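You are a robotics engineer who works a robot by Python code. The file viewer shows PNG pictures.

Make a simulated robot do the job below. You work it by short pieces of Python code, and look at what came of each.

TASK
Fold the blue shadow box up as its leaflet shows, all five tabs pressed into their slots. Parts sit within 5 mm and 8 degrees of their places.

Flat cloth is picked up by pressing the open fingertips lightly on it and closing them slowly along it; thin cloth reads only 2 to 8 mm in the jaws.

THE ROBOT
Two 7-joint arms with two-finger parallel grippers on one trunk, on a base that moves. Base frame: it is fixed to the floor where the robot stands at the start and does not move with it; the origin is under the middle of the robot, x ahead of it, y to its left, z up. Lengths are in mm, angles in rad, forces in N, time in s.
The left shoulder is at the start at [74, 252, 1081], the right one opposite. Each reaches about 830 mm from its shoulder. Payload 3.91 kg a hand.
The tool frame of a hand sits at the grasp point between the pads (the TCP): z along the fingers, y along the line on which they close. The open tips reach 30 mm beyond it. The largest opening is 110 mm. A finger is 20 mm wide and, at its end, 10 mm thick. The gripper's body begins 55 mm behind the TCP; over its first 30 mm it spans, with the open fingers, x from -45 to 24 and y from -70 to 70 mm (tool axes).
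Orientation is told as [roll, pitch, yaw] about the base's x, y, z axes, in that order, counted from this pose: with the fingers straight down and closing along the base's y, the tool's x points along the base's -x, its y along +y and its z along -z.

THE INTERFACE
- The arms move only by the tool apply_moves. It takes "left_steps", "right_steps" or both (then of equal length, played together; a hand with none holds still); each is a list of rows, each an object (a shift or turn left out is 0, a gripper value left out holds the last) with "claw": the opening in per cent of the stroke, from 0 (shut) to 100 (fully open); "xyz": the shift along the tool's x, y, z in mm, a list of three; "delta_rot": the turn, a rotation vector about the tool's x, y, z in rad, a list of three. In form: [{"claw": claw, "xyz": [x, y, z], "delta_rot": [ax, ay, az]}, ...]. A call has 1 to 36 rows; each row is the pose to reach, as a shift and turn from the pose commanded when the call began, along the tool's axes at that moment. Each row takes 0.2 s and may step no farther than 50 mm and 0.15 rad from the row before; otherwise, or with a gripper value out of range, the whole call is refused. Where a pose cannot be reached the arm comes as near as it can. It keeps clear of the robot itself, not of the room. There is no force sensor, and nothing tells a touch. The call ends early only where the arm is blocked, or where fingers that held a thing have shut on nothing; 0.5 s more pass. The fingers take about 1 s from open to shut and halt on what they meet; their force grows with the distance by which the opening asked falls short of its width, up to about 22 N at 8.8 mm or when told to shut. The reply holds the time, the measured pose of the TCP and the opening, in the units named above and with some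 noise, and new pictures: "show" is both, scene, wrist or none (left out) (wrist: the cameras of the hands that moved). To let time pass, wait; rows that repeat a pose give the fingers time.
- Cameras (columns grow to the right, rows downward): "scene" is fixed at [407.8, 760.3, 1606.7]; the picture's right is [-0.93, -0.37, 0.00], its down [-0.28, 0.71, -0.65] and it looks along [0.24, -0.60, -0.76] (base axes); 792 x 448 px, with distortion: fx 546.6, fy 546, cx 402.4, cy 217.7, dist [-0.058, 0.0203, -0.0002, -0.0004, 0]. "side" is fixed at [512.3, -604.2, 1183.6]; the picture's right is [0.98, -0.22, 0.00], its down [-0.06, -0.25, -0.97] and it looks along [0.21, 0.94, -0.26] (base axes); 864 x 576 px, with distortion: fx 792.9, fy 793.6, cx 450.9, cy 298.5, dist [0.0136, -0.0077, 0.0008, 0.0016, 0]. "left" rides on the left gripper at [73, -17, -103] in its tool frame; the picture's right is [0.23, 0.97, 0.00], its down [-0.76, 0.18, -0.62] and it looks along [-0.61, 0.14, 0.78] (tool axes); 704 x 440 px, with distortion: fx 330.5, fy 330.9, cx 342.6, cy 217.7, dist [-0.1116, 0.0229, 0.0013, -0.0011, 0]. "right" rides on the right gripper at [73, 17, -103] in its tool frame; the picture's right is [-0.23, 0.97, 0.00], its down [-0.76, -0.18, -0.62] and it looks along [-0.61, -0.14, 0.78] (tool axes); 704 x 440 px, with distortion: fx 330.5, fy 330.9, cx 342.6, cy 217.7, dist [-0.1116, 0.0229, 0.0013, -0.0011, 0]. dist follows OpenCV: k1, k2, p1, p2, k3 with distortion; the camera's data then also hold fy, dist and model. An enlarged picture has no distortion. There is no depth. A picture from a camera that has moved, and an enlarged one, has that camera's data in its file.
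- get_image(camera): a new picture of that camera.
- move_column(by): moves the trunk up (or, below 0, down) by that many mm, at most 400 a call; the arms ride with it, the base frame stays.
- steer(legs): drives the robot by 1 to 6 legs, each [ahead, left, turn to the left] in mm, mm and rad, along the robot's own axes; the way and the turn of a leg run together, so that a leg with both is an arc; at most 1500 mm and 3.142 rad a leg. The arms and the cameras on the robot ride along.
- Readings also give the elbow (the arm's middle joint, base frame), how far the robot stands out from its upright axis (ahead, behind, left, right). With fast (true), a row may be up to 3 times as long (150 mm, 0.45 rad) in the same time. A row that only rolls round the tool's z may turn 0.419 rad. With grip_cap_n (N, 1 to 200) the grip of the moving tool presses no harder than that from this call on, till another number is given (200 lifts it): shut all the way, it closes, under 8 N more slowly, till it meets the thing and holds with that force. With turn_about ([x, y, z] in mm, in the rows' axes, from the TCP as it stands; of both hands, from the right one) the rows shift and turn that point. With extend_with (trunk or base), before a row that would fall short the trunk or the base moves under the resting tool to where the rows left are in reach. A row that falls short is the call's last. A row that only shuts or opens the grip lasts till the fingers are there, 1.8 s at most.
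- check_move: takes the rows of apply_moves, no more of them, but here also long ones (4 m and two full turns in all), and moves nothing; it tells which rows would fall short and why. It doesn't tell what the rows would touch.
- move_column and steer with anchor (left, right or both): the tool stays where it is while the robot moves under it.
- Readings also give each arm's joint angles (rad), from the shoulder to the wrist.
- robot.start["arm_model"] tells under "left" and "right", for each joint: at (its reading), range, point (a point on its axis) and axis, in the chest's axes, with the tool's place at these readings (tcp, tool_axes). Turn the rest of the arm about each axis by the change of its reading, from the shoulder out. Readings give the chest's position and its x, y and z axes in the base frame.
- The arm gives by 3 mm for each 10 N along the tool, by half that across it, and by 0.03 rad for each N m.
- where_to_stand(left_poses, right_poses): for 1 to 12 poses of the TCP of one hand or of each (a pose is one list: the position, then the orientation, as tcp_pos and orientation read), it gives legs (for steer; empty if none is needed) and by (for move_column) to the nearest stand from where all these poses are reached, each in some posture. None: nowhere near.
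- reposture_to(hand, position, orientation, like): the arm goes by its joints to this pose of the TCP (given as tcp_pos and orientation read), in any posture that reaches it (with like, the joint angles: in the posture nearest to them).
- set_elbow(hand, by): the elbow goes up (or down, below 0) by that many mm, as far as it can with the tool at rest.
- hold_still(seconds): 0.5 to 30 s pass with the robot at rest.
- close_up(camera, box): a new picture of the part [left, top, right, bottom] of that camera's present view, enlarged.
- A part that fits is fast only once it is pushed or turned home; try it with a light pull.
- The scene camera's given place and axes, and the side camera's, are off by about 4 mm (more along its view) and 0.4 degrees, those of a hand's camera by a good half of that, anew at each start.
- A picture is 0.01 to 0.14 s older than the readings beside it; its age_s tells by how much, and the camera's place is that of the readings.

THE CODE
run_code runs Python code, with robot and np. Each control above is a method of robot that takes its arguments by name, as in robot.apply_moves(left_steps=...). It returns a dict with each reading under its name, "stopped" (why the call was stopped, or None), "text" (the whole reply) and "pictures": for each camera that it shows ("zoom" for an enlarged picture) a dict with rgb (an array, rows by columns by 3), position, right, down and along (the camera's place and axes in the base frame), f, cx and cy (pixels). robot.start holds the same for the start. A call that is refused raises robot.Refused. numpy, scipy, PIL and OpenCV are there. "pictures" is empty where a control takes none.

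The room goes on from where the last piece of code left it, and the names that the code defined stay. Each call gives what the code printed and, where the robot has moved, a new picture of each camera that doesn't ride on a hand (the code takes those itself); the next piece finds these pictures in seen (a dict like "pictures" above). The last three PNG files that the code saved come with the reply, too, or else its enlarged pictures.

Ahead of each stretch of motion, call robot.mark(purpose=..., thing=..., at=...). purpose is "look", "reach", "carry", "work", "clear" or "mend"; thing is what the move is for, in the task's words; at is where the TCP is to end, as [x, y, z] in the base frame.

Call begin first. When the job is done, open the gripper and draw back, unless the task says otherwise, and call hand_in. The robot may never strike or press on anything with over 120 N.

Request:
begin()

```text
The code runs in /workdir/runs/start0.
t: 0.0
left_tcp_pos: [333.9, 366.7, 1086.5]
left_orientation: [0.001, -0.001, 0.001]
left_grip_width: 109.7
left_joint angles: [0.6, 1.981, 0.417, 2.199, -0.958, 1.681, -2.402]
left_elbow: [89.6, 553.2, 1228.0]
right_tcp_pos: [429.9, 40.0, 1142.2]
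right_orientation: [0.0, 0.001, -0.001]
right_grip_width: 110.0
right_joint angles: [2.463, 0.04, -1.216, 1.421, -1.253, 1.969, -1.634]
right_elbow: [383.0, -235.5, 1205.2]
trunk travel left (down, up): [-345.0, 169.0]
robot x, y, heading: [-2.4, -0.8, 0.0]
stands out: [481.0, 307.0, 632.0, 317.0]
chest position: [57.0, -0.3, 1091.6]
chest axes: [[0.8566, 0.0, -0.516], [0.0, 1.0, 0.0], [0.516, 0.0, 0.8566]]
at 0 s; pictures: scene, side
```

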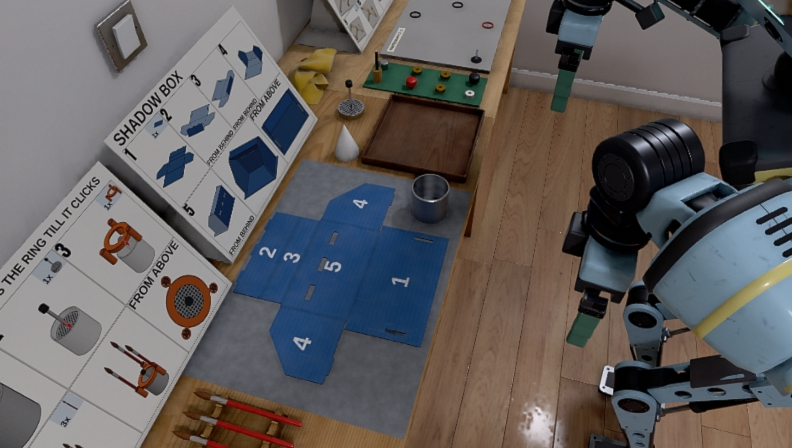

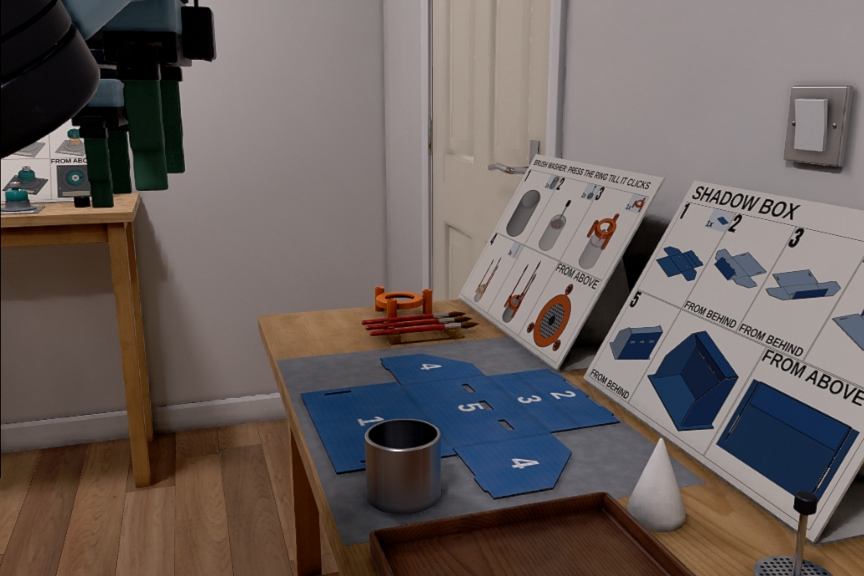

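```python
from PIL import Image
import cv2
print(robot.start.keys())
print(robot.start['text'])
def cu(cam,box,name):
    r=robot.close_up(camera=cam,box=box)
    p=r['pictures']['zoom']
    Image.fromarray(p['rgb']).save(name)
    print(name,p['rgb'].shape,{k:v for k,v in p.items() if k!='rgb'})
    return p
p1=cu('scene',[95,0,325,270],'a.png')
p2=cu('side',[580,170,864,550],'b.png')
p3=cu('scene',[220,165,470,400],'c.png')
```

```text
dict_keys(['stopped', 'text', 't', 'left_tcp_pos', 'left_orientation', 'left_grip_width', 'left_joint angles', 'left_elbow', 'right_tcp_pos', 'right_orientation', 'right_grip_width', 'right_joint angles', 'right_elbow', 'trunk travel left (down, up)', 'robot x, y, heading', 'stands out', 'chest position', 'chest axes', 'pictures', 'arm_model'])
t: 0.0
left_tcp_pos: [333.9, 366.7, 1086.5]
left_orientation: [0.001, -0.001, 0.001]
left_grip_width: 109.7
left_joint angles: [0.6, 1.981, 0.417, 2.199, -0.958, 1.681, -2.402]
left_elbow: [89.6, 553.2, 1228.0]
right_tcp_pos: [429.9, 40.0, 1142.2]
right_orientation: [0.0, 0.001, -0.001]
right_grip_width: 110.0
right_joint angles: [2.463, 0.04, -1.216, 1.421, -1.253, 1.969, -1.634]
right_elbow: [383.0, -235.5, 1205.2]
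trunk travel left (down, up): [-345.0, 169.0]
robot x, y, heading: [-2.4, -0.8, 0.0]
stands out: [481.0, 307.0, 632.0, 317.0]
chest position: [57.0, -0.3, 1091.6]
chest axes: [[0.8566, 0.0, -0.516], [0.0, 1.0, 0.0], [0.516, 0.0, 0.8566]]
a.png (447, 792, 3) {'position': array([ 407.8,  760.3, 1606.7]), 'right': array([-0.9301, -0.3673,  0.    ]), 'down': array([-0.2801,  0.7093, -0.6469]), 'along': array([ 0.2376, -0.6017, -0.7626]), 'f': 884.1, 'cx': 687.7, 'cy': 360.8, 'age_s': 0.103}
b.png (576, 864, 3) {'position': array([ 512.3, -604.2, 1183.6]), 'right': array([ 0.976 , -0.2178,  0.    ]), 'down': array([-0.0558, -0.2502, -0.9666]), 'along': array([ 0.2105,  0.9434, -0.2564]), 'f': 1205.5, 'cx': 179.4, 'cy': 195.0, 'age_s': 0.1}
c.png (447, 792, 3) {'position': array([ 407.8,  760.3, 1606.7]), 'right': array([-0.9301, -0.3673,  0.    ]), 'down': array([-0.2801,  0.7093, -0.6469]), 'along': array([ 0.2376, -0.6017, -0.7626]), 'f': 1027.6, 'cx': 505.4, 'cy': 99.7, 'age_s': 0.103}
at 0 s; pictures: a.png, b.png, c.png
```

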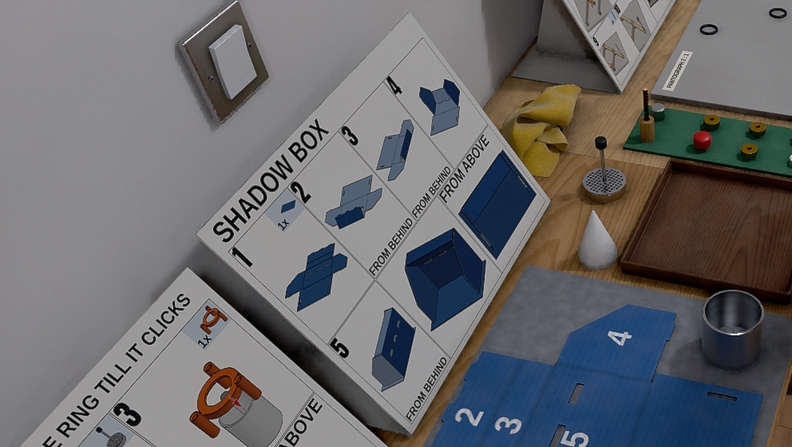

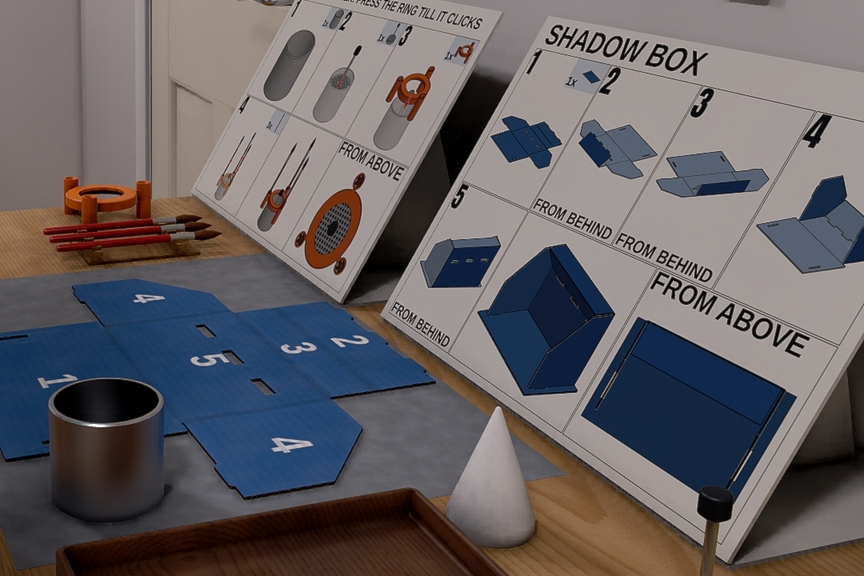

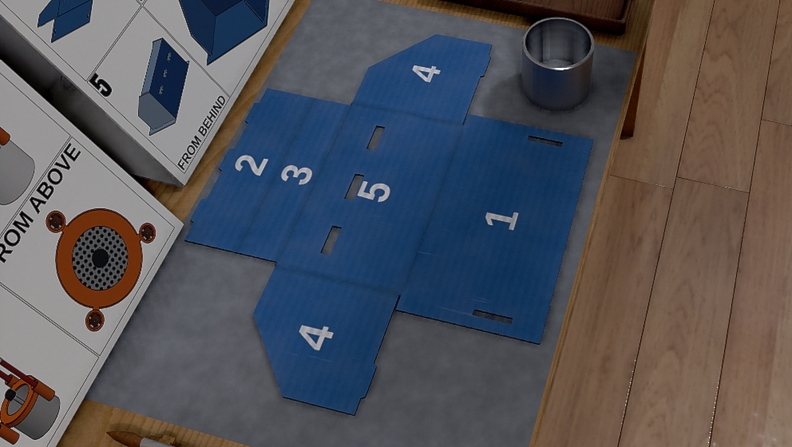

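```python
p1=cu('side',[645,215,789,311],'a.png')
p2=cu('side',[720,235,864,331],'b.png')
p3=cu('side',[590,315,770,435],'c.png')
```

```text
a.png (576, 864, 3) {'position': array([ 512.3, -604.2, 1183.6]), 'right': array([ 0.976 , -0.2178,  0.    ]), 'down': array([-0.0558, -0.2502, -0.9666]), 'along': array([ 0.2105,  0.9434, -0.2564]), 'f': 4767.7, 'cx': -1162.5, 'cy': 501.2, 'age_s': 0.1}
b.png (576, 864, 3) {'position': array([ 512.3, -604.2, 1183.6]), 'right': array([ 0.976 , -0.2178,  0.    ]), 'down': array([-0.0558, -0.2502, -0.9666]), 'along': array([ 0.2105,  0.9434, -0.2564]), 'f': 4771.8, 'cx': -1611.2, 'cy': 381.3, 'age_s': 0.1}
c.png (576, 864, 3) {'position': array([ 512.3, -604.2, 1183.6]), 'right': array([ 0.976 , -0.2178,  0.    ]), 'down': array([-0.0558, -0.2502, -0.9666]), 'along': array([ 0.2105,  0.9434, -0.2564]), 'f': 3812.2, 'cx': -665.8, 'cy': -78.7, 'age_s': 0.1}
at 0 s; pictures: a.png, b.png, c.png
```

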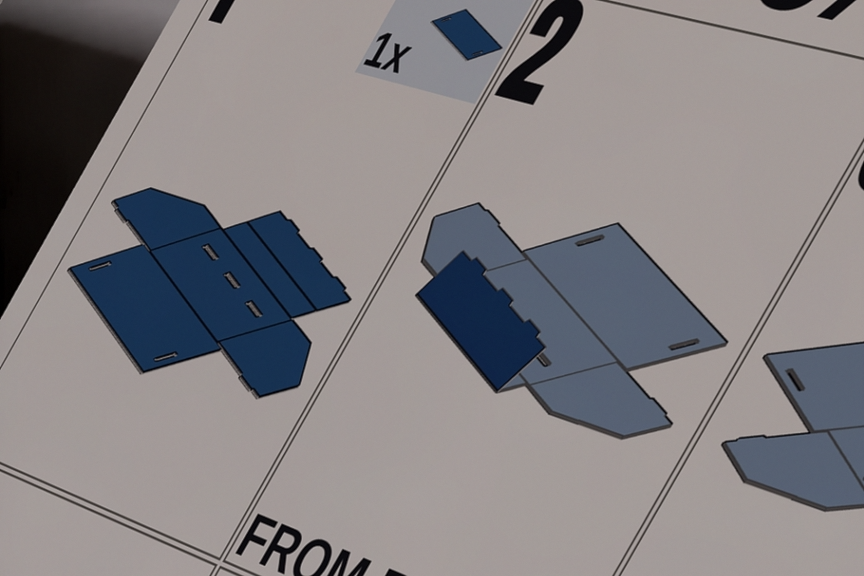

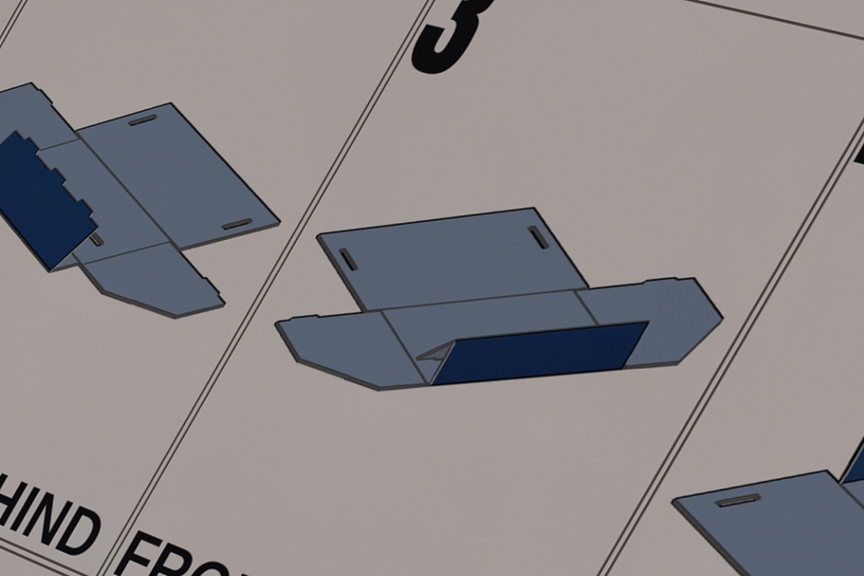

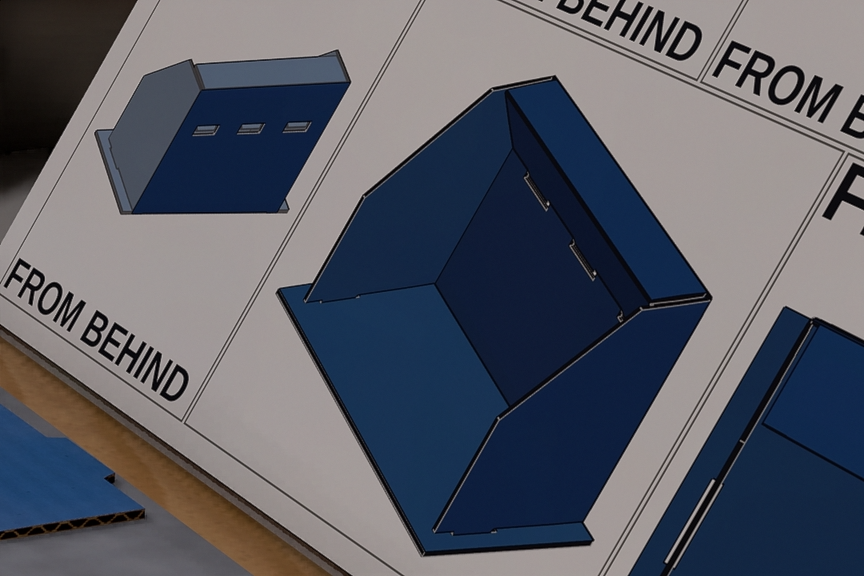

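```python
p1=cu('side',[690,365,864,510],'a.png')
p2=cu('scene',[170,35,302,110],'b.png')
p3=cu('scene',[185,125,317,200],'c.png')
```

```text
a.png (576, 864, 3) {'position': array([ 512.3, -604.2, 1183.6]), 'right': array([ 0.976 , -0.2178,  0.    ]), 'down': array([-0.0558, -0.2502, -0.9666]), 'along': array([ 0.2105,  0.9434, -0.2564]), 'f': 3159.2, 'cx': -860.6, 'cy': -262.8, 'age_s': 0.1}
b.png (447, 792, 3) {'position': array([ 407.8,  760.3, 1606.7]), 'right': array([-0.9301, -0.3673,  0.    ]), 'down': array([-0.2801,  0.7093, -0.6469]), 'along': array([ 0.2376, -0.6017, -0.7626]), 'f': 3156.7, 'cx': 1368.3, 'cy': 1072.4, 'age_s': 0.103}
c.png (447, 792, 3) {'position': array([ 407.8,  760.3, 1606.7]), 'right': array([-0.9301, -0.3673,  0.    ]), 'down': array([-0.2801,  0.7093, -0.6469]), 'along': array([ 0.2376, -0.6017, -0.7626]), 'f': 3217.3, 'cx': 1293.6, 'cy': 551.4, 'age_s': 0.103}
at 0 s; pictures: a.png, b.png, c.png
```

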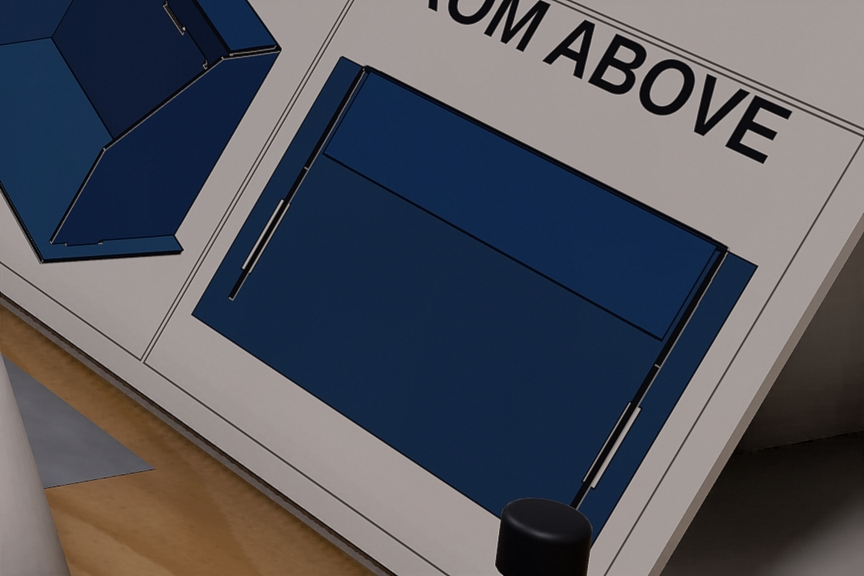

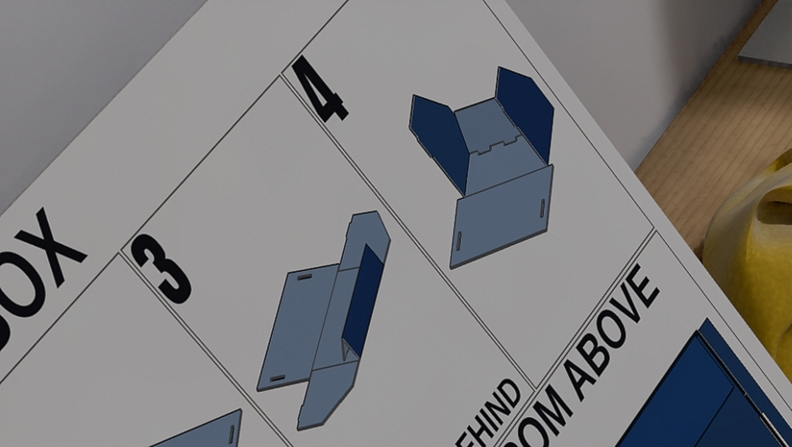

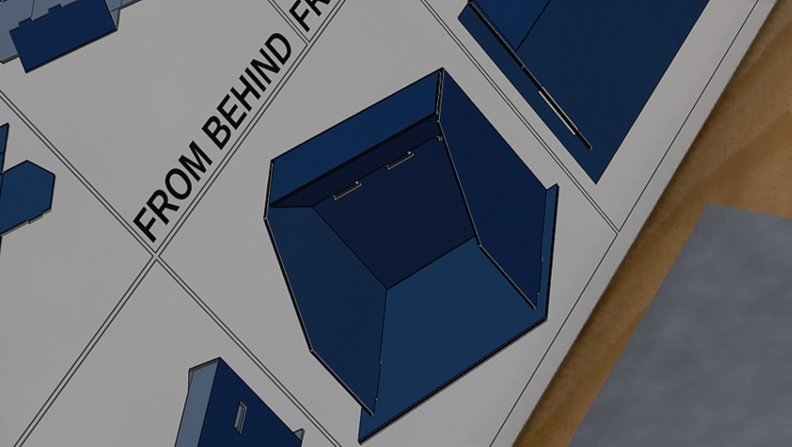

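```python
Z={}
Z['s1']=cu('scene',[225,195,375,280],'a.png')
Z['s2']=cu('scene',[225,250,375,335],'b.png')
Z['s3']=cu('scene',[255,305,405,390],'c.png')
```

```text
a.png (447, 792, 3) {'position': array([ 407.8,  760.3, 1606.7]), 'right': array([-0.9301, -0.3673,  0.    ]), 'down': array([-0.2801,  0.7093, -0.6469]), 'along': array([ 0.2376, -0.6017, -0.7626]), 'f': 2856.2, 'cx': 933.9, 'cy': 119.1, 'age_s': 0.103}
b.png (447, 792, 3) {'position': array([ 407.8,  760.3, 1606.7]), 'right': array([-0.9301, -0.3673,  0.    ]), 'down': array([-0.2801,  0.7093, -0.6469]), 'along': array([ 0.2376, -0.6017, -0.7626]), 'f': 2839.1, 'cx': 931.6, 'cy': -168.0, 'age_s': 0.103}
c.png (447, 792, 3) {'position': array([ 407.8,  760.3, 1606.7]), 'right': array([-0.9301, -0.3673,  0.    ]), 'down': array([-0.2801,  0.7093, -0.6469]), 'along': array([ 0.2376, -0.6017, -0.7626]), 'f': 2819.5, 'cx': 772.7, 'cy': -451.6, 'age_s': 0.103}
at 0 s; pictures: a.png, b.png, c.png
```

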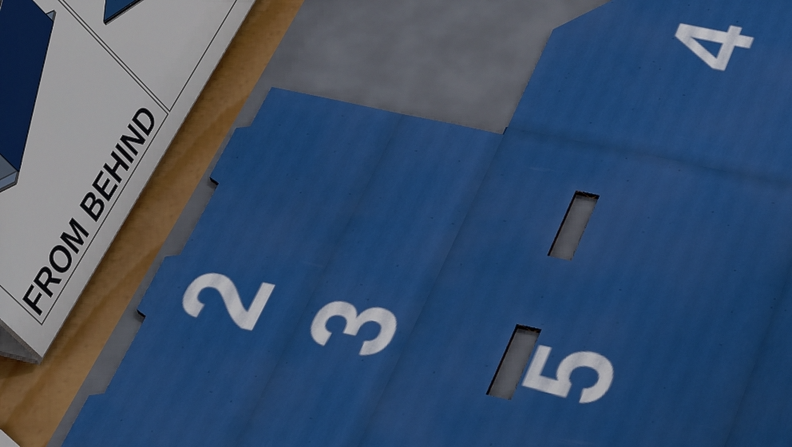

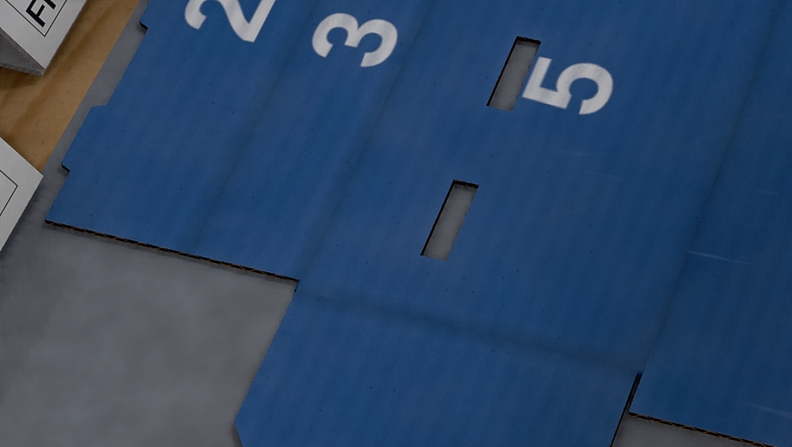

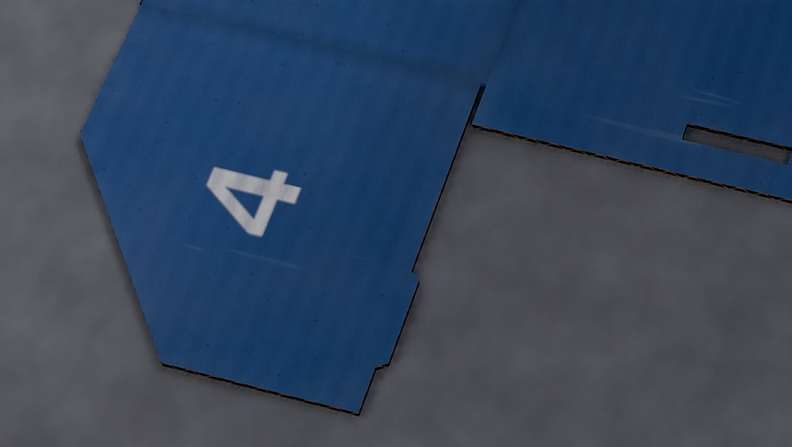

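```python
Z['d1']=cu('side',[470,345,635,455],'a.png')
Z['d2']=cu('side',[290,345,470,465],'b.png')
Z['d3']=cu('side',[420,400,585,510],'c.png')
```

```text
a.png (576, 864, 3) {'position': array([ 512.3, -604.2, 1183.6]), 'right': array([ 0.976 , -0.2178,  0.    ]), 'down': array([-0.0558, -0.2502, -0.9666]), 'along': array([ 0.2105,  0.9434, -0.2564]), 'f': 4158.4, 'cx': -99.8, 'cy': -243.1, 'age_s': 0.1}
b.png (576, 864, 3) {'position': array([ 512.3, -604.2, 1183.6]), 'right': array([ 0.976 , -0.2178,  0.    ]), 'down': array([-0.0558, -0.2502, -0.9666]), 'along': array([ 0.2105,  0.9434, -0.2564]), 'f': 3806.0, 'cx': 772.2, 'cy': -222.3, 'age_s': 0.1}
c.png (576, 864, 3) {'position': array([ 512.3, -604.2, 1183.6]), 'right': array([ 0.976 , -0.2178,  0.    ]), 'down': array([-0.0558, -0.2502, -0.9666]), 'along': array([ 0.2105,  0.9434, -0.2564]), 'f': 4156.3, 'cx': 162.1, 'cy': -530.4, 'age_s': 0.1}
at 0 s; pictures: a.png, b.png, c.png
```

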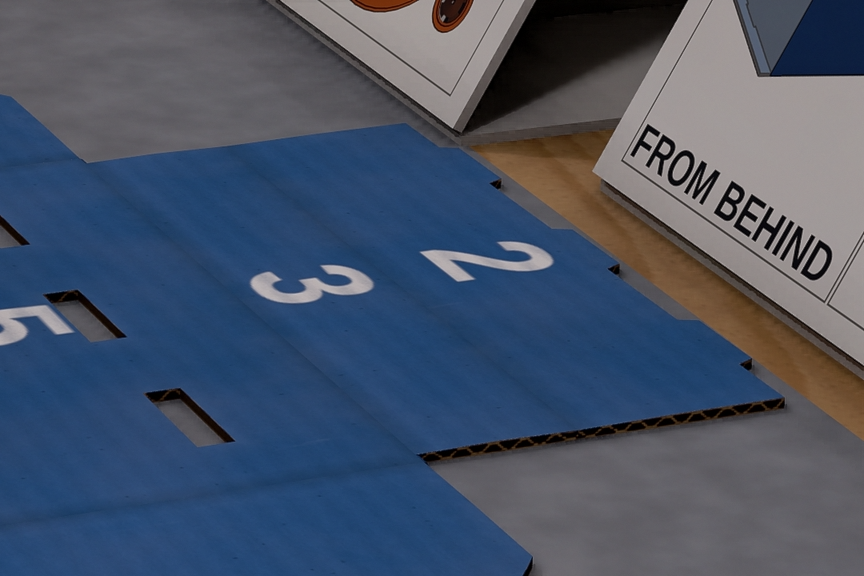

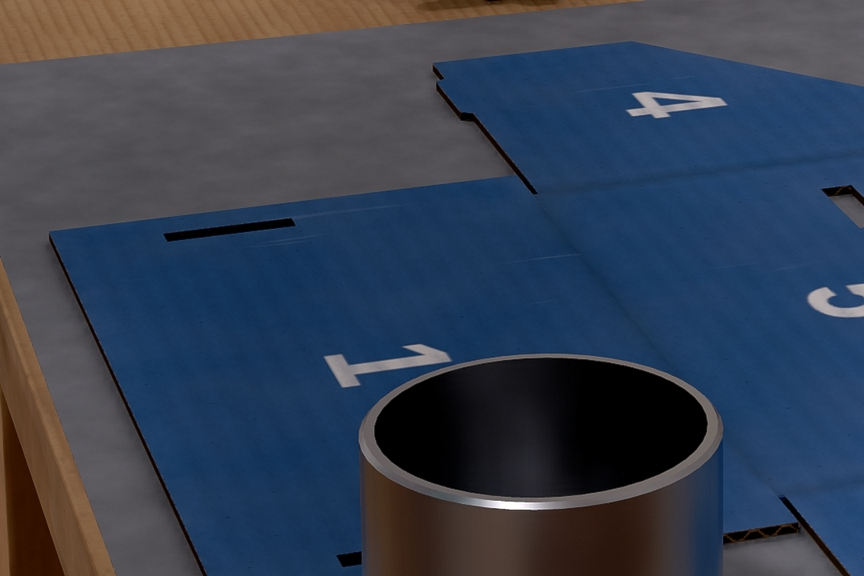

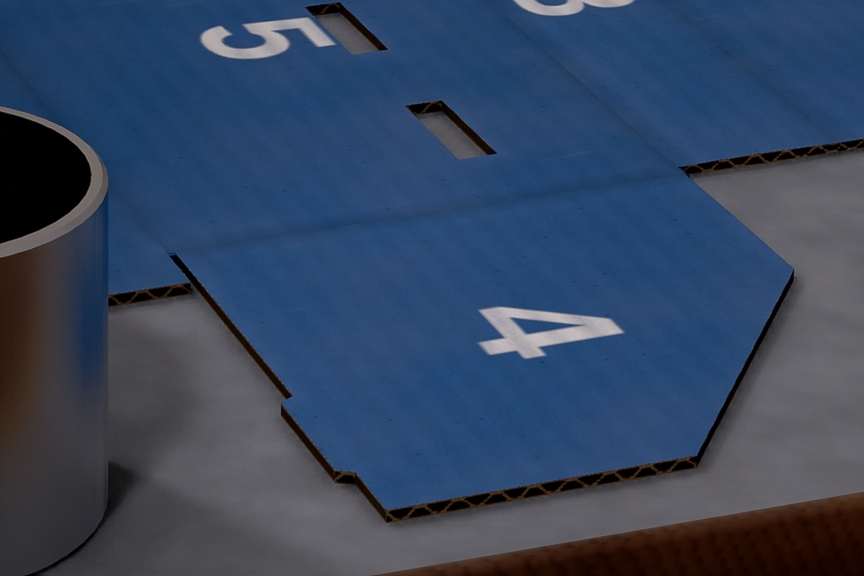

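```python
np.set_printoptions(precision=2,suppress=True,linewidth=160)
def ray(p,u,v):
    if 'dist' in p and p['dist'] is not None:
        K=np.array([[p['f'],0,p['cx']],[0,p.get('fy',p['f']),p['cy']],[0,0,1]])
        x,y=cv2.undistortPoints(np.array([[[u,v]]],float),K,np.array(p['dist'],float))[0,0]
    else:
        x=(u-p['cx'])/p['f'];y=(v-p['cy'])/p['f']
    d=np.array(p['right'])*x+np.array(p['down'])*y+np.array(p['along'])
    return np.array(p['position'],float),d/np.linalg.norm(d)
def tri(*obs):
    A=np.zeros((3,3));b=np.zeros(3);rs=[]
    for p,u,v in obs:
        o,d=ray(p,u,v);M=np.eye(3)-np.outer(d,d);A+=M;b+=M@o;rs.append((o,M))
    X=np.linalg.solve(A,b)
    return X,[M@(X-o) for o,M in rs]
def onz(p,u,v,z):
    o,d=ray(p,u,v);return o+d*(z-o[2])/d[2]
Z['s4']=cu('scene',[300,170,450,255],'a.png')
Z['s5']=cu('scene',[320,275,470,360],'b.png')
pts={'p2 R corner':((Z['s1'],272,87),(Z['d1'],784,399)),
'p2 L corner':((Z['s2'],45,220),(Z['d1'],405,124)),
'p3/5 R':((Z['s1'],503,133),(Z['d1'],419,455)),
'p3/5 L':((Z['s2'],299,279),(Z['d1'],88,163)),
'slotR a':((Z['s1'],575,191),(Z['d1'],235,441)),
'slotR b':((Z['s1'],599,194),(Z['d1'],196,446)),
'slotM a':((Z['s1'],517,324),(Z['d1'],127,337)),
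'4L tip':((Z['s3'],359,412),(Z['d2'],433,64)),
'4L tip2':((Z['s3'],161,363),(Z['d2'],633,41)),
'4L root':((Z['s3'],483,85),(Z['d2'],536,194)),
'1L back':((Z['s3'],473,124),(Z['d2'],514,177)),
'4R top':((Z['s1'],553,29),(Z['d3'],794,270)),
}
for k,o in pts.items():
    X,r=tri(*o);print(k,X,r[0])
print({k:v for k,v in robot.start['pictures']['scene'].items() if k!='rgb'})
print(robot.start['arm_model'])
```

```text
a.png (447, 792, 3) {'position': array([ 407.8,  760.3, 1606.7]), 'right': array([-0.93, -0.37,  0.  ]), 'down': array([-0.28,  0.71, -0.65]), 'along': array([ 0.24, -0.6 , -0.76]), 'f': 2864.9, 'cx': 539.9, 'cy': 250.7, 'age_s': 0.103}
b.png (447, 792, 3) {'position': array([ 407.8,  760.3, 1606.7]), 'right': array([-0.93, -0.37,  0.  ]), 'down': array([-0.28,  0.71, -0.65]), 'along': array([ 0.24, -0.6 , -0.76]), 'f': 2850.6, 'cx': 434.5, 'cy': -299.7, 'age_s': 0.103}
p2 R corner [895.15 201.09 802.42] [ 1.04 -0.15  0.73]
p2 L corner [871.81 391.43 802.81] [ 0.99 -0.12  0.63]
p3/5 R [804.49 189.87 802.77] [ 1.06 -0.11  0.6 ]
p3/5 L [781.32 380.63 803.2 ] [ 0.84 -0.07  0.42]
slotR a [767.39 205.16 803.12] [ 0.95 -0.08  0.47]
slotR b [758.24 203.67 803.62] [ 0.73 -0.06  0.36]
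slotM a [759.77 266.21 803.35] [ 0.97 -0.07  0.47]
4L tip [649.28 484.06 804.02] [ 0.57 -0.01  0.18]
4L tip2 [711.98 492.02 803.85] [ 0.94 -0.04  0.37]
4L root [662.45 371.11 803.41] [ 0.75 -0.02  0.25]
1L back [658.9  385.16 803.62] [ 0.37 -0.01  0.12]
4R top [810.44 136.75 802.71] [ 1.03 -0.11  0.6 ]
{'position': array([ 407.8,  760.3, 1606.7]), 'right': array([-0.93, -0.37,  0.  ]), 'down': array([-0.28,  0.71, -0.65]), 'along': array([ 0.24, -0.6 , -0.76]), 'f': 546.6, 'cx': 402.4, 'cy': 217.7, 'fy': 546.0, 'dist': array([-0.06,  0.02, -0.  , -0.  ,  0.  ]), 'model': 'radial', 'age_s': 0.103}
{'left': {'at': [0.60004, 1.98025, 0.41766, 2.19946, -0.95888, 1.6804, -2.40157], 'range': [[-1.15192, 2.96706], [-0.40143, 2.56563], [-2.56563, 2.56563], [0.03491, 2.51327], [-2.86234, 2.86234], [-2.00713, 2.00713], [-3.00197, 3.00197]], 'point': [[20.0, 182.0, 0.0], [20.0, 252.0, 0.0], [-2.4, 343.6, 32.8], [-38.5, 552.4, 134.1], [21.9, 506.0, 203.0], [141.5, 366.0, 301.7], [169.9, 366.0, 254.6]], 'axis': [[0.0, -1.0, 0.0], [0.8253, 0.0, 0.5646], [0.2248, -0.9173, -0.3286], [0.8082, 0.364, -0.463], [-0.5725, 0.67, -0.4726], [0.5774, 0.7387, 0.3479], [-0.5161, 0.0, 0.8565]], 'slides': [False, False, False, False, False, False, False], 'tcp': [239.6, 366.0, 139.0], 'tool_axes': [[-0.8565, -0.0003, -0.5161], [-0.0002, 1.0, -0.0001], [0.5161, 0.0, -0.8565]]}, 'right': {'at': [2.46283, 0.04067, -1.21615, 1.42052, -1.25402, 1.96786, -1.63433], 'range': [[-1.15192, 2.96706], [-0.40143, 2.56563], [-2.56563, 2.56563], [0.03491, 2.51327], [-2.86234, 2.86234], [-2.00713, 2.00713], [-3.00197, 3.00197]], 'point': [[20.0, -182.0, 0.0], [20.0, -252.0, 0.0], [82.6, -256.1, 77.6], [221.4, -237.4, 266.3], [226.4, -152.4, 323.7], [195.1, 39.9, 399.2], [223.5, 39.9, 352.1]], 'axis': [[0.0, -1.0, 0.0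], [0.7784, 0.0, -0.6278], [0.6273, -0.0407, 0.7777], [-0.7388, -0.3471, 0.5777], [-0.1497, 0.9203, 0.3614], [-0.8545, 0.0634, -0.5155], [0.5165, 0.0, -0.8563]], 'slides': [False, False, False, False, False, False, False], 'tcp': [293.2, 39.9, 236.6], 'tool_axes': [[-0.8563, -0.0001, -0.5165], [-0.0001, 1.0, 0.0], [0.5165, 0.0, -0.8563]]}}
at 0 s; pictures: a.png, b.png
```

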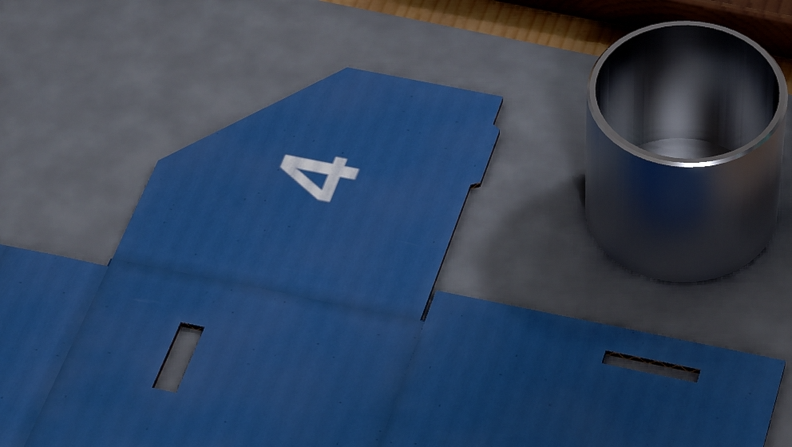

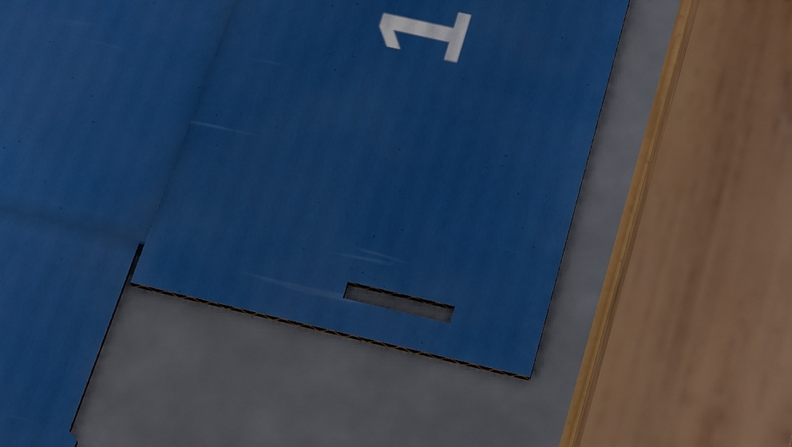

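```python
def proj(p,X):
    X=np.asarray(X,float);d=X-np.array(p['position'])
    z=d@np.array(p['along']);x=d@np.array(p['right'])/z;y=d@np.array(p['down'])/z
    if 'dist' in p and p['dist'] is not None:
        k1,k2,q1,q2,k3=p['dist'];r2=x*x+y*y;s=1+k1*r2+k2*r2*r2+k3*r2**3
        x,y=x*s+2*q1*x*y+q2*(r2+2*x*x),y*s+q1*(r2+2*y*y)+2*q2*x*y
    return np.stack([x*p['f']+p['cx'],y*p.get('fy',p['f'])+p['cy']],-1)
ZT=803.2
a=onz(Z['s5'],141,243,ZT);b=onz(Z['s4'],423,320,ZT)
print(a,b)
O=(a+b)/2;th=np.radians(7.0)
U=np.array([np.cos(th),np.sin(th),0]);V=np.array([-np.sin(th),np.cos(th),0]);W=np.array([0,0,1.])
def loc(X):d=np.array(X)-O;return np.array([d@U,d@V,d[2]])
print(O)
L={'s1':[('p2R',272,87),('tabR0',251,126),('tabR1',235,128),('tabR2',209,178),('tabR3',218,184),('tabM0',181,255),('tabM1',165,257),('tabM2',137,310),('tabM3',146,316),('c23R',404,114),('c35R',503,133),('sR',575,191),('sR',599,194),('sR',572,260),('sR',548,256),('sM',517,324),('sM',541,328),('sM',512,399),('sM',487,394),('4Rtop',553,29)],
's2':[('p2L',45,220),('tabL0',107,105),('tabL1',91,107),('tabL2',61,164),('tabL3',70,171),('c23L',190,254),('c35L',299,279),('sL',454,180),('sL',479,184),('sL',447,261),('sL',421,255)],
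's3':[('4L',80,134),('4L',161,363),('4L',359,412),('4Lt',376,368),('4Lt',388,364),('4Lt',419,279),('4Lt',412,271),('4Lroot',481,85),('1L',473,124)],
's4':[('4R',159,160),('4R',347,68),('4R',502,96),('4Rt',494,123),('4Rt',499,129),('4Rt',480,184),('4Rt',470,185),('1R',436,292),('1R',784,361),('s1R',606,351),('s1R',700,370),('s1R',697,383),('s1R',602,364)],
's5':[('1L',131,283),('1L',530,376),('s1L',347,282),('s1L',455,306),('s1L',451,322),('s1L',343,297),('mat edge',680,0),('mat edge',559,446),('table edge',700,0)]}
for k,l in L.items():
    for n,u,v in l: print(n,loc(onz(Z[k],u,v,ZT))[:2])
def ortho(p,u0,u1,v0,v1,s,z=0):
    uu=np.arange(u1,u0,-1/s);vv=np.arange(v1,v0,-1/s)
    G=O+uu[:,None,None]*U+vv[None,:,None]*V+z*W
    m=proj(p,G).astype(np.float32)
    return cv2.remap(p['rgb'],m[...,0],m[...,1],cv2.INTER_CUBIC)
p=cu('scene',[120,110,520,447],'b.png')
im=ortho(p,-200,400,-400,400,1.3)
for u in range(-200,401,100): cv2.line(im,(0,int((400-u)*1.3)),(20,int((400-u)*1.3)),(255,255,0),1);cv2.putText(im,str(u),(22,int((400-u)*1.3)),0,0.4,(255,255,0))
for v in range(-400,401,100): cv2.line(im,(int((400-v)*1.3),0),(int((400-v)*1.3),20),(255,255,0),1);cv2.putText(im,str(v),(int((400-v)*1.3),32),0,0.4,(255,255,0))
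Image.fromarray(im).save('a.png')
```

```text
[661.83 371.28 803.2 ] [685.3  172.26 803.2 ]
[673.56 271.77 803.2 ]
p2R [209.52 -95.73]
tabR0 [209.47 -76.1 ]
tabR1 [214.78 -73.73]
tabR2 [214.32 -49.35]
tabR3 [210.02 -47.58]
tabM0 [209.5  -14.25]
tabM1 [214.61 -12.  ]
tabM2 [214.29  12.  ]
tabM3 [210.15  13.6 ]
c23R [157.08 -95.69]
c35R [118.51 -96.23]
sR [ 83.88 -76.95]
sR [ 75.04 -77.81]
sR [ 74.56 -46.96]
sR [ 83.39 -46.52]
sM [ 83.82 -15.62]
sM [ 75.16 -16.09]
sM [74.65 14.62]
sM [83.61 14.81]
4Rtop [ 117.96 -149.56]
p2L [209.86  95.38]
tabL0 [209.98  47.5 ]
tabL1 [214.93  49.64]
tabL2 [214.55  73.64]
tabL3 [210.37  75.46]
c23L [157.72  95.45]
c35L [119.23  95.3 ]
sL [83.83 46.34]
sL [75.14 45.73]
sL [74.78 76.69]
sL [83.89 76.68]
4L [118.7  148.97]
4L [ 64.13 213.98]
4L [  1.36 213.5 ]
4Lt [  1.14 199.26]
4Lt [ -1.92 197.16]
4Lt [ -1.88 168.84]
4Lt [  1.07 166.88]
4Lroot [  0.94 100.25]
1L [ -1.03 114.23]
4R [ 117.59 -149.83]
4R [  62.96 -213.8 ]
4R [   0.75 -214.49]
4Rt [   0.03 -200.03]
4Rt [  -2.63 -197.5 ]
4Rt [  -3.04 -168.6 ]
4Rt [   0.46 -167.17]
1R [  -1.44 -113.95]
1R [-130.12 -114.46]
s1R [ -67.68 -102.94]
s1R [-102.04 -102.97]
s1R [-102.27  -97.01]
s1R [-67.7  -96.86]
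1L [ -0.96 114.52]
1L [-129.98  114.08]
s1L [-66.72  97.09]
s1L [-101.73   96.68]
s1L [-101.89  102.37]
s1L [-66.93 102.47]
mat edge [-147.17  -34.31]
mat edge [-143.79  134.38]
table edge [-153.74  -36.02]
b.png (447, 792, 3) {'position': array([ 407.8,  760.3, 1606.7]), 'right': array([-0.93, -0.37,  0.  ]), 'down': array([-0.28,  0.71, -0.65]), 'along': array([ 0.24, -0.6 , -0.76]), 'f': 709.8, 'cx': 506.0, 'cy': 142.1, 'age_s': 0.103}
at 0 s; pictures: b.png, a.png
```

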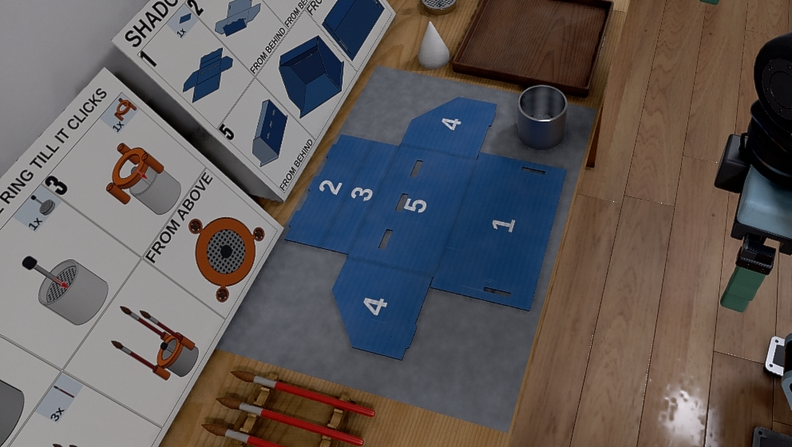

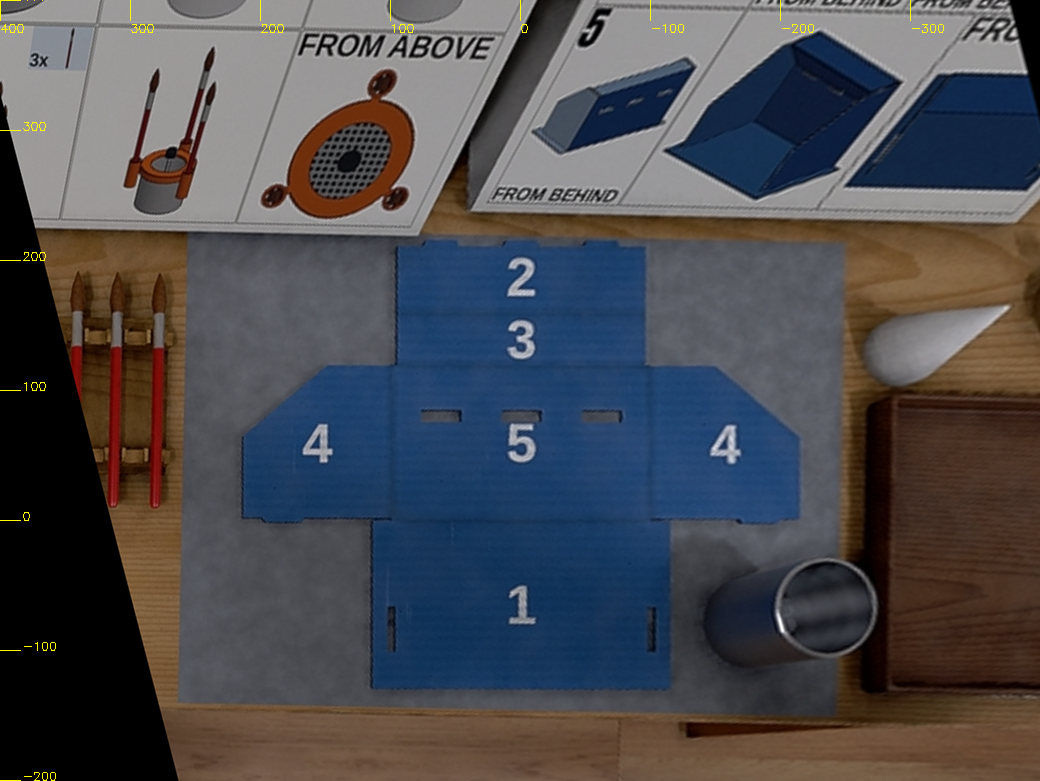

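```python
p=cu('side',[0,0,330,220],'a.png');Z['f']=p
l=robot.get_image(camera='left')['pictures']['left'];r=robot.get_image(camera='right')['pictures']['right']
Image.fromarray(np.vstack([l['rgb'],r['rgb']])).save('b.png')
p=cu('scene',[480,110,760,360],'c.png');Z['f2']=p
```

```text
a.png (576, 864, 3) {'position': array([ 512.3, -604.2, 1183.6]), 'right': array([ 0.98, -0.22,  0.  ]), 'down': array([-0.06, -0.25, -0.97]), 'along': array([ 0.21,  0.94, -0.26]), 'f': 2079.8, 'cx': 1180.8, 'cy': 781.7, 'age_s': 0.1}
c.png (447, 792, 3) {'position': array([ 407.8,  760.3, 1606.7]), 'right': array([-0.93, -0.37,  0.  ]), 'down': array([-0.28,  0.71, -0.65]), 'along': array([ 0.24, -0.6 , -0.76]), 'f': 952.1, 'cx': 51.2, 'cy': 192.2, 'age_s': 0.103}
at 0 s; pictures: a.png, b.png, c.png
```

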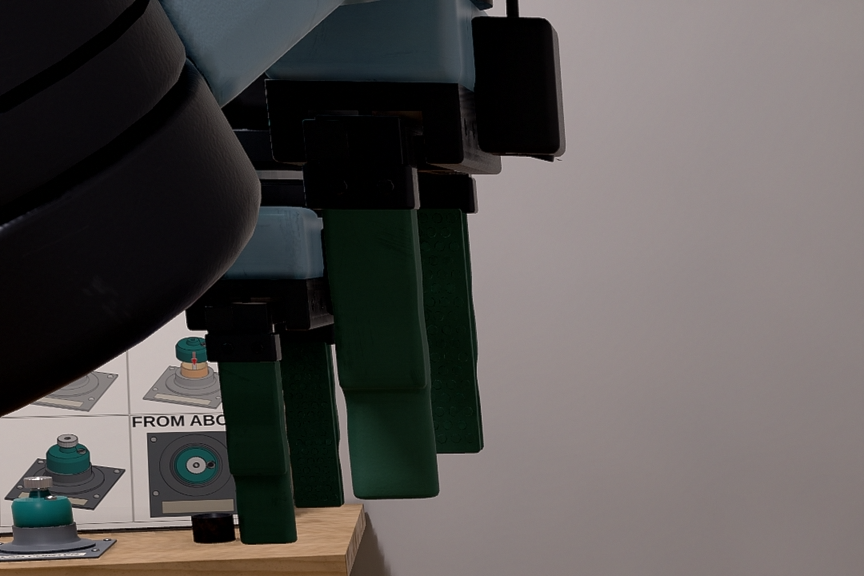

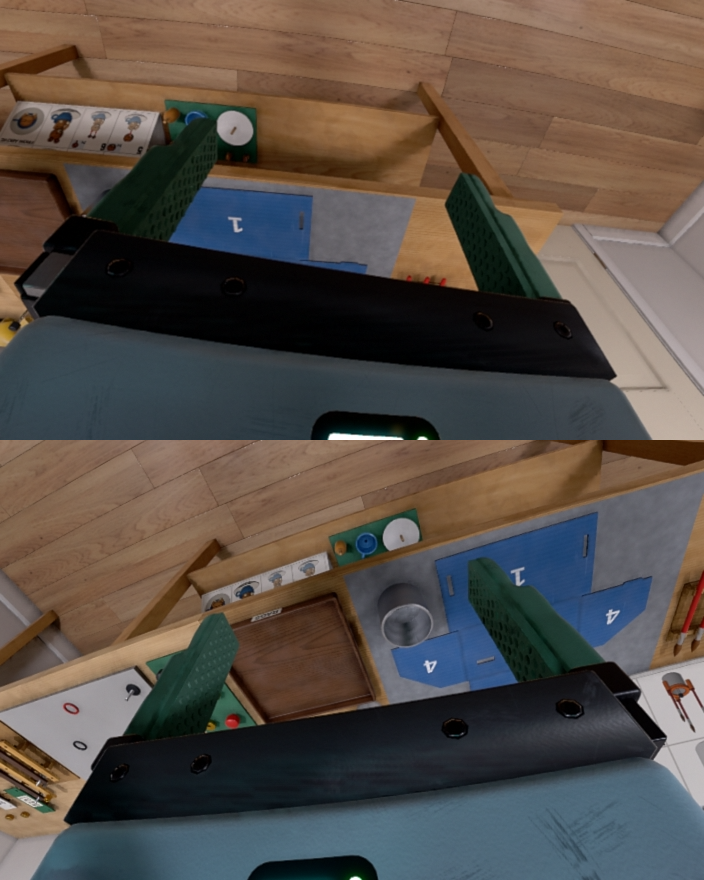

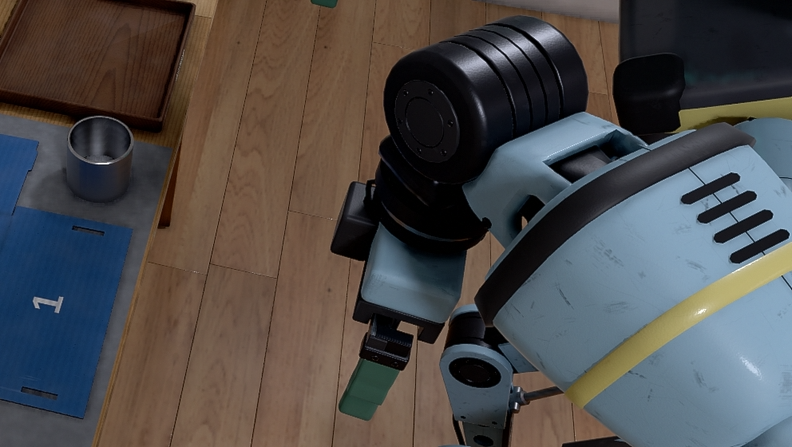

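```python
from scipy.spatial.transform import Rotation as Rot
R0=np.diag([-1.,1,-1])
def Rof(o): return Rot.from_euler('xyz',o).as_matrix()@R0
def oof(R): return Rot.from_matrix(R@R0.T).as_euler('xyz')
S=robot.start
def fingerpts(st,h):
    P=np.array(st[h+'_tcp_pos']);R=Rof(st[h+'_orientation']);w=st[h+'_grip_width']/2
    out=[]
    for s in(1,-1):
        out.append([P+R@np.array([x,s*(w+y),z]) for z in(30,-30) for x,y in((-10,0),(10,0),(10,10),(-10,10))])
    return np.array(out)
def drawf(p,st,hands=('left','right'),im=None):
    im=p['rgb'].copy() if im is None else im
    for h in hands:
        for f in fingerpts(st,h):
            q=proj(p,f)
            for i,j in((0,1),(1,2),(2,3),(3,0),(0,4),(1,5)):
                if np.abs(q[[i,j]]).max()<5000: cv2.line(im,tuple(np.round(q[i]).astype(int)),tuple(np.round(q[j]).astype(int)),(255,255,0),1)
    return im
def cu(cam,box,name=None):
    p=robot.close_up(camera=cam,box=[float(b) for b in box])['pictures']['zoom']
    if name: Image.fromarray(p['rgb']).save(name)
    return p
def br(im,g=0.6): return (255*(im/255.)**g).astype(np.uint8)
p=cu('side',[60,120,204,216]);Image.fromarray(br(drawf(p,S))).save('a.png')
p=cu('scene',[530,285,662,360]);p2=cu('scene',[500,50,632,125]);Image.fromarray(br(np.vstack([drawf(p,S),drawf(p2,S)]))).save('b.png')
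p=cu('left',[380,160,620,310]);p2=cu('right',[420,105,660,255]);Image.fromarray(br(np.vstack([drawf(p,S,['left']),drawf(p2,S,['right'])]))).save('c.png')
```

```text
at 0 s; pictures: a.png, b.png, c.png
```

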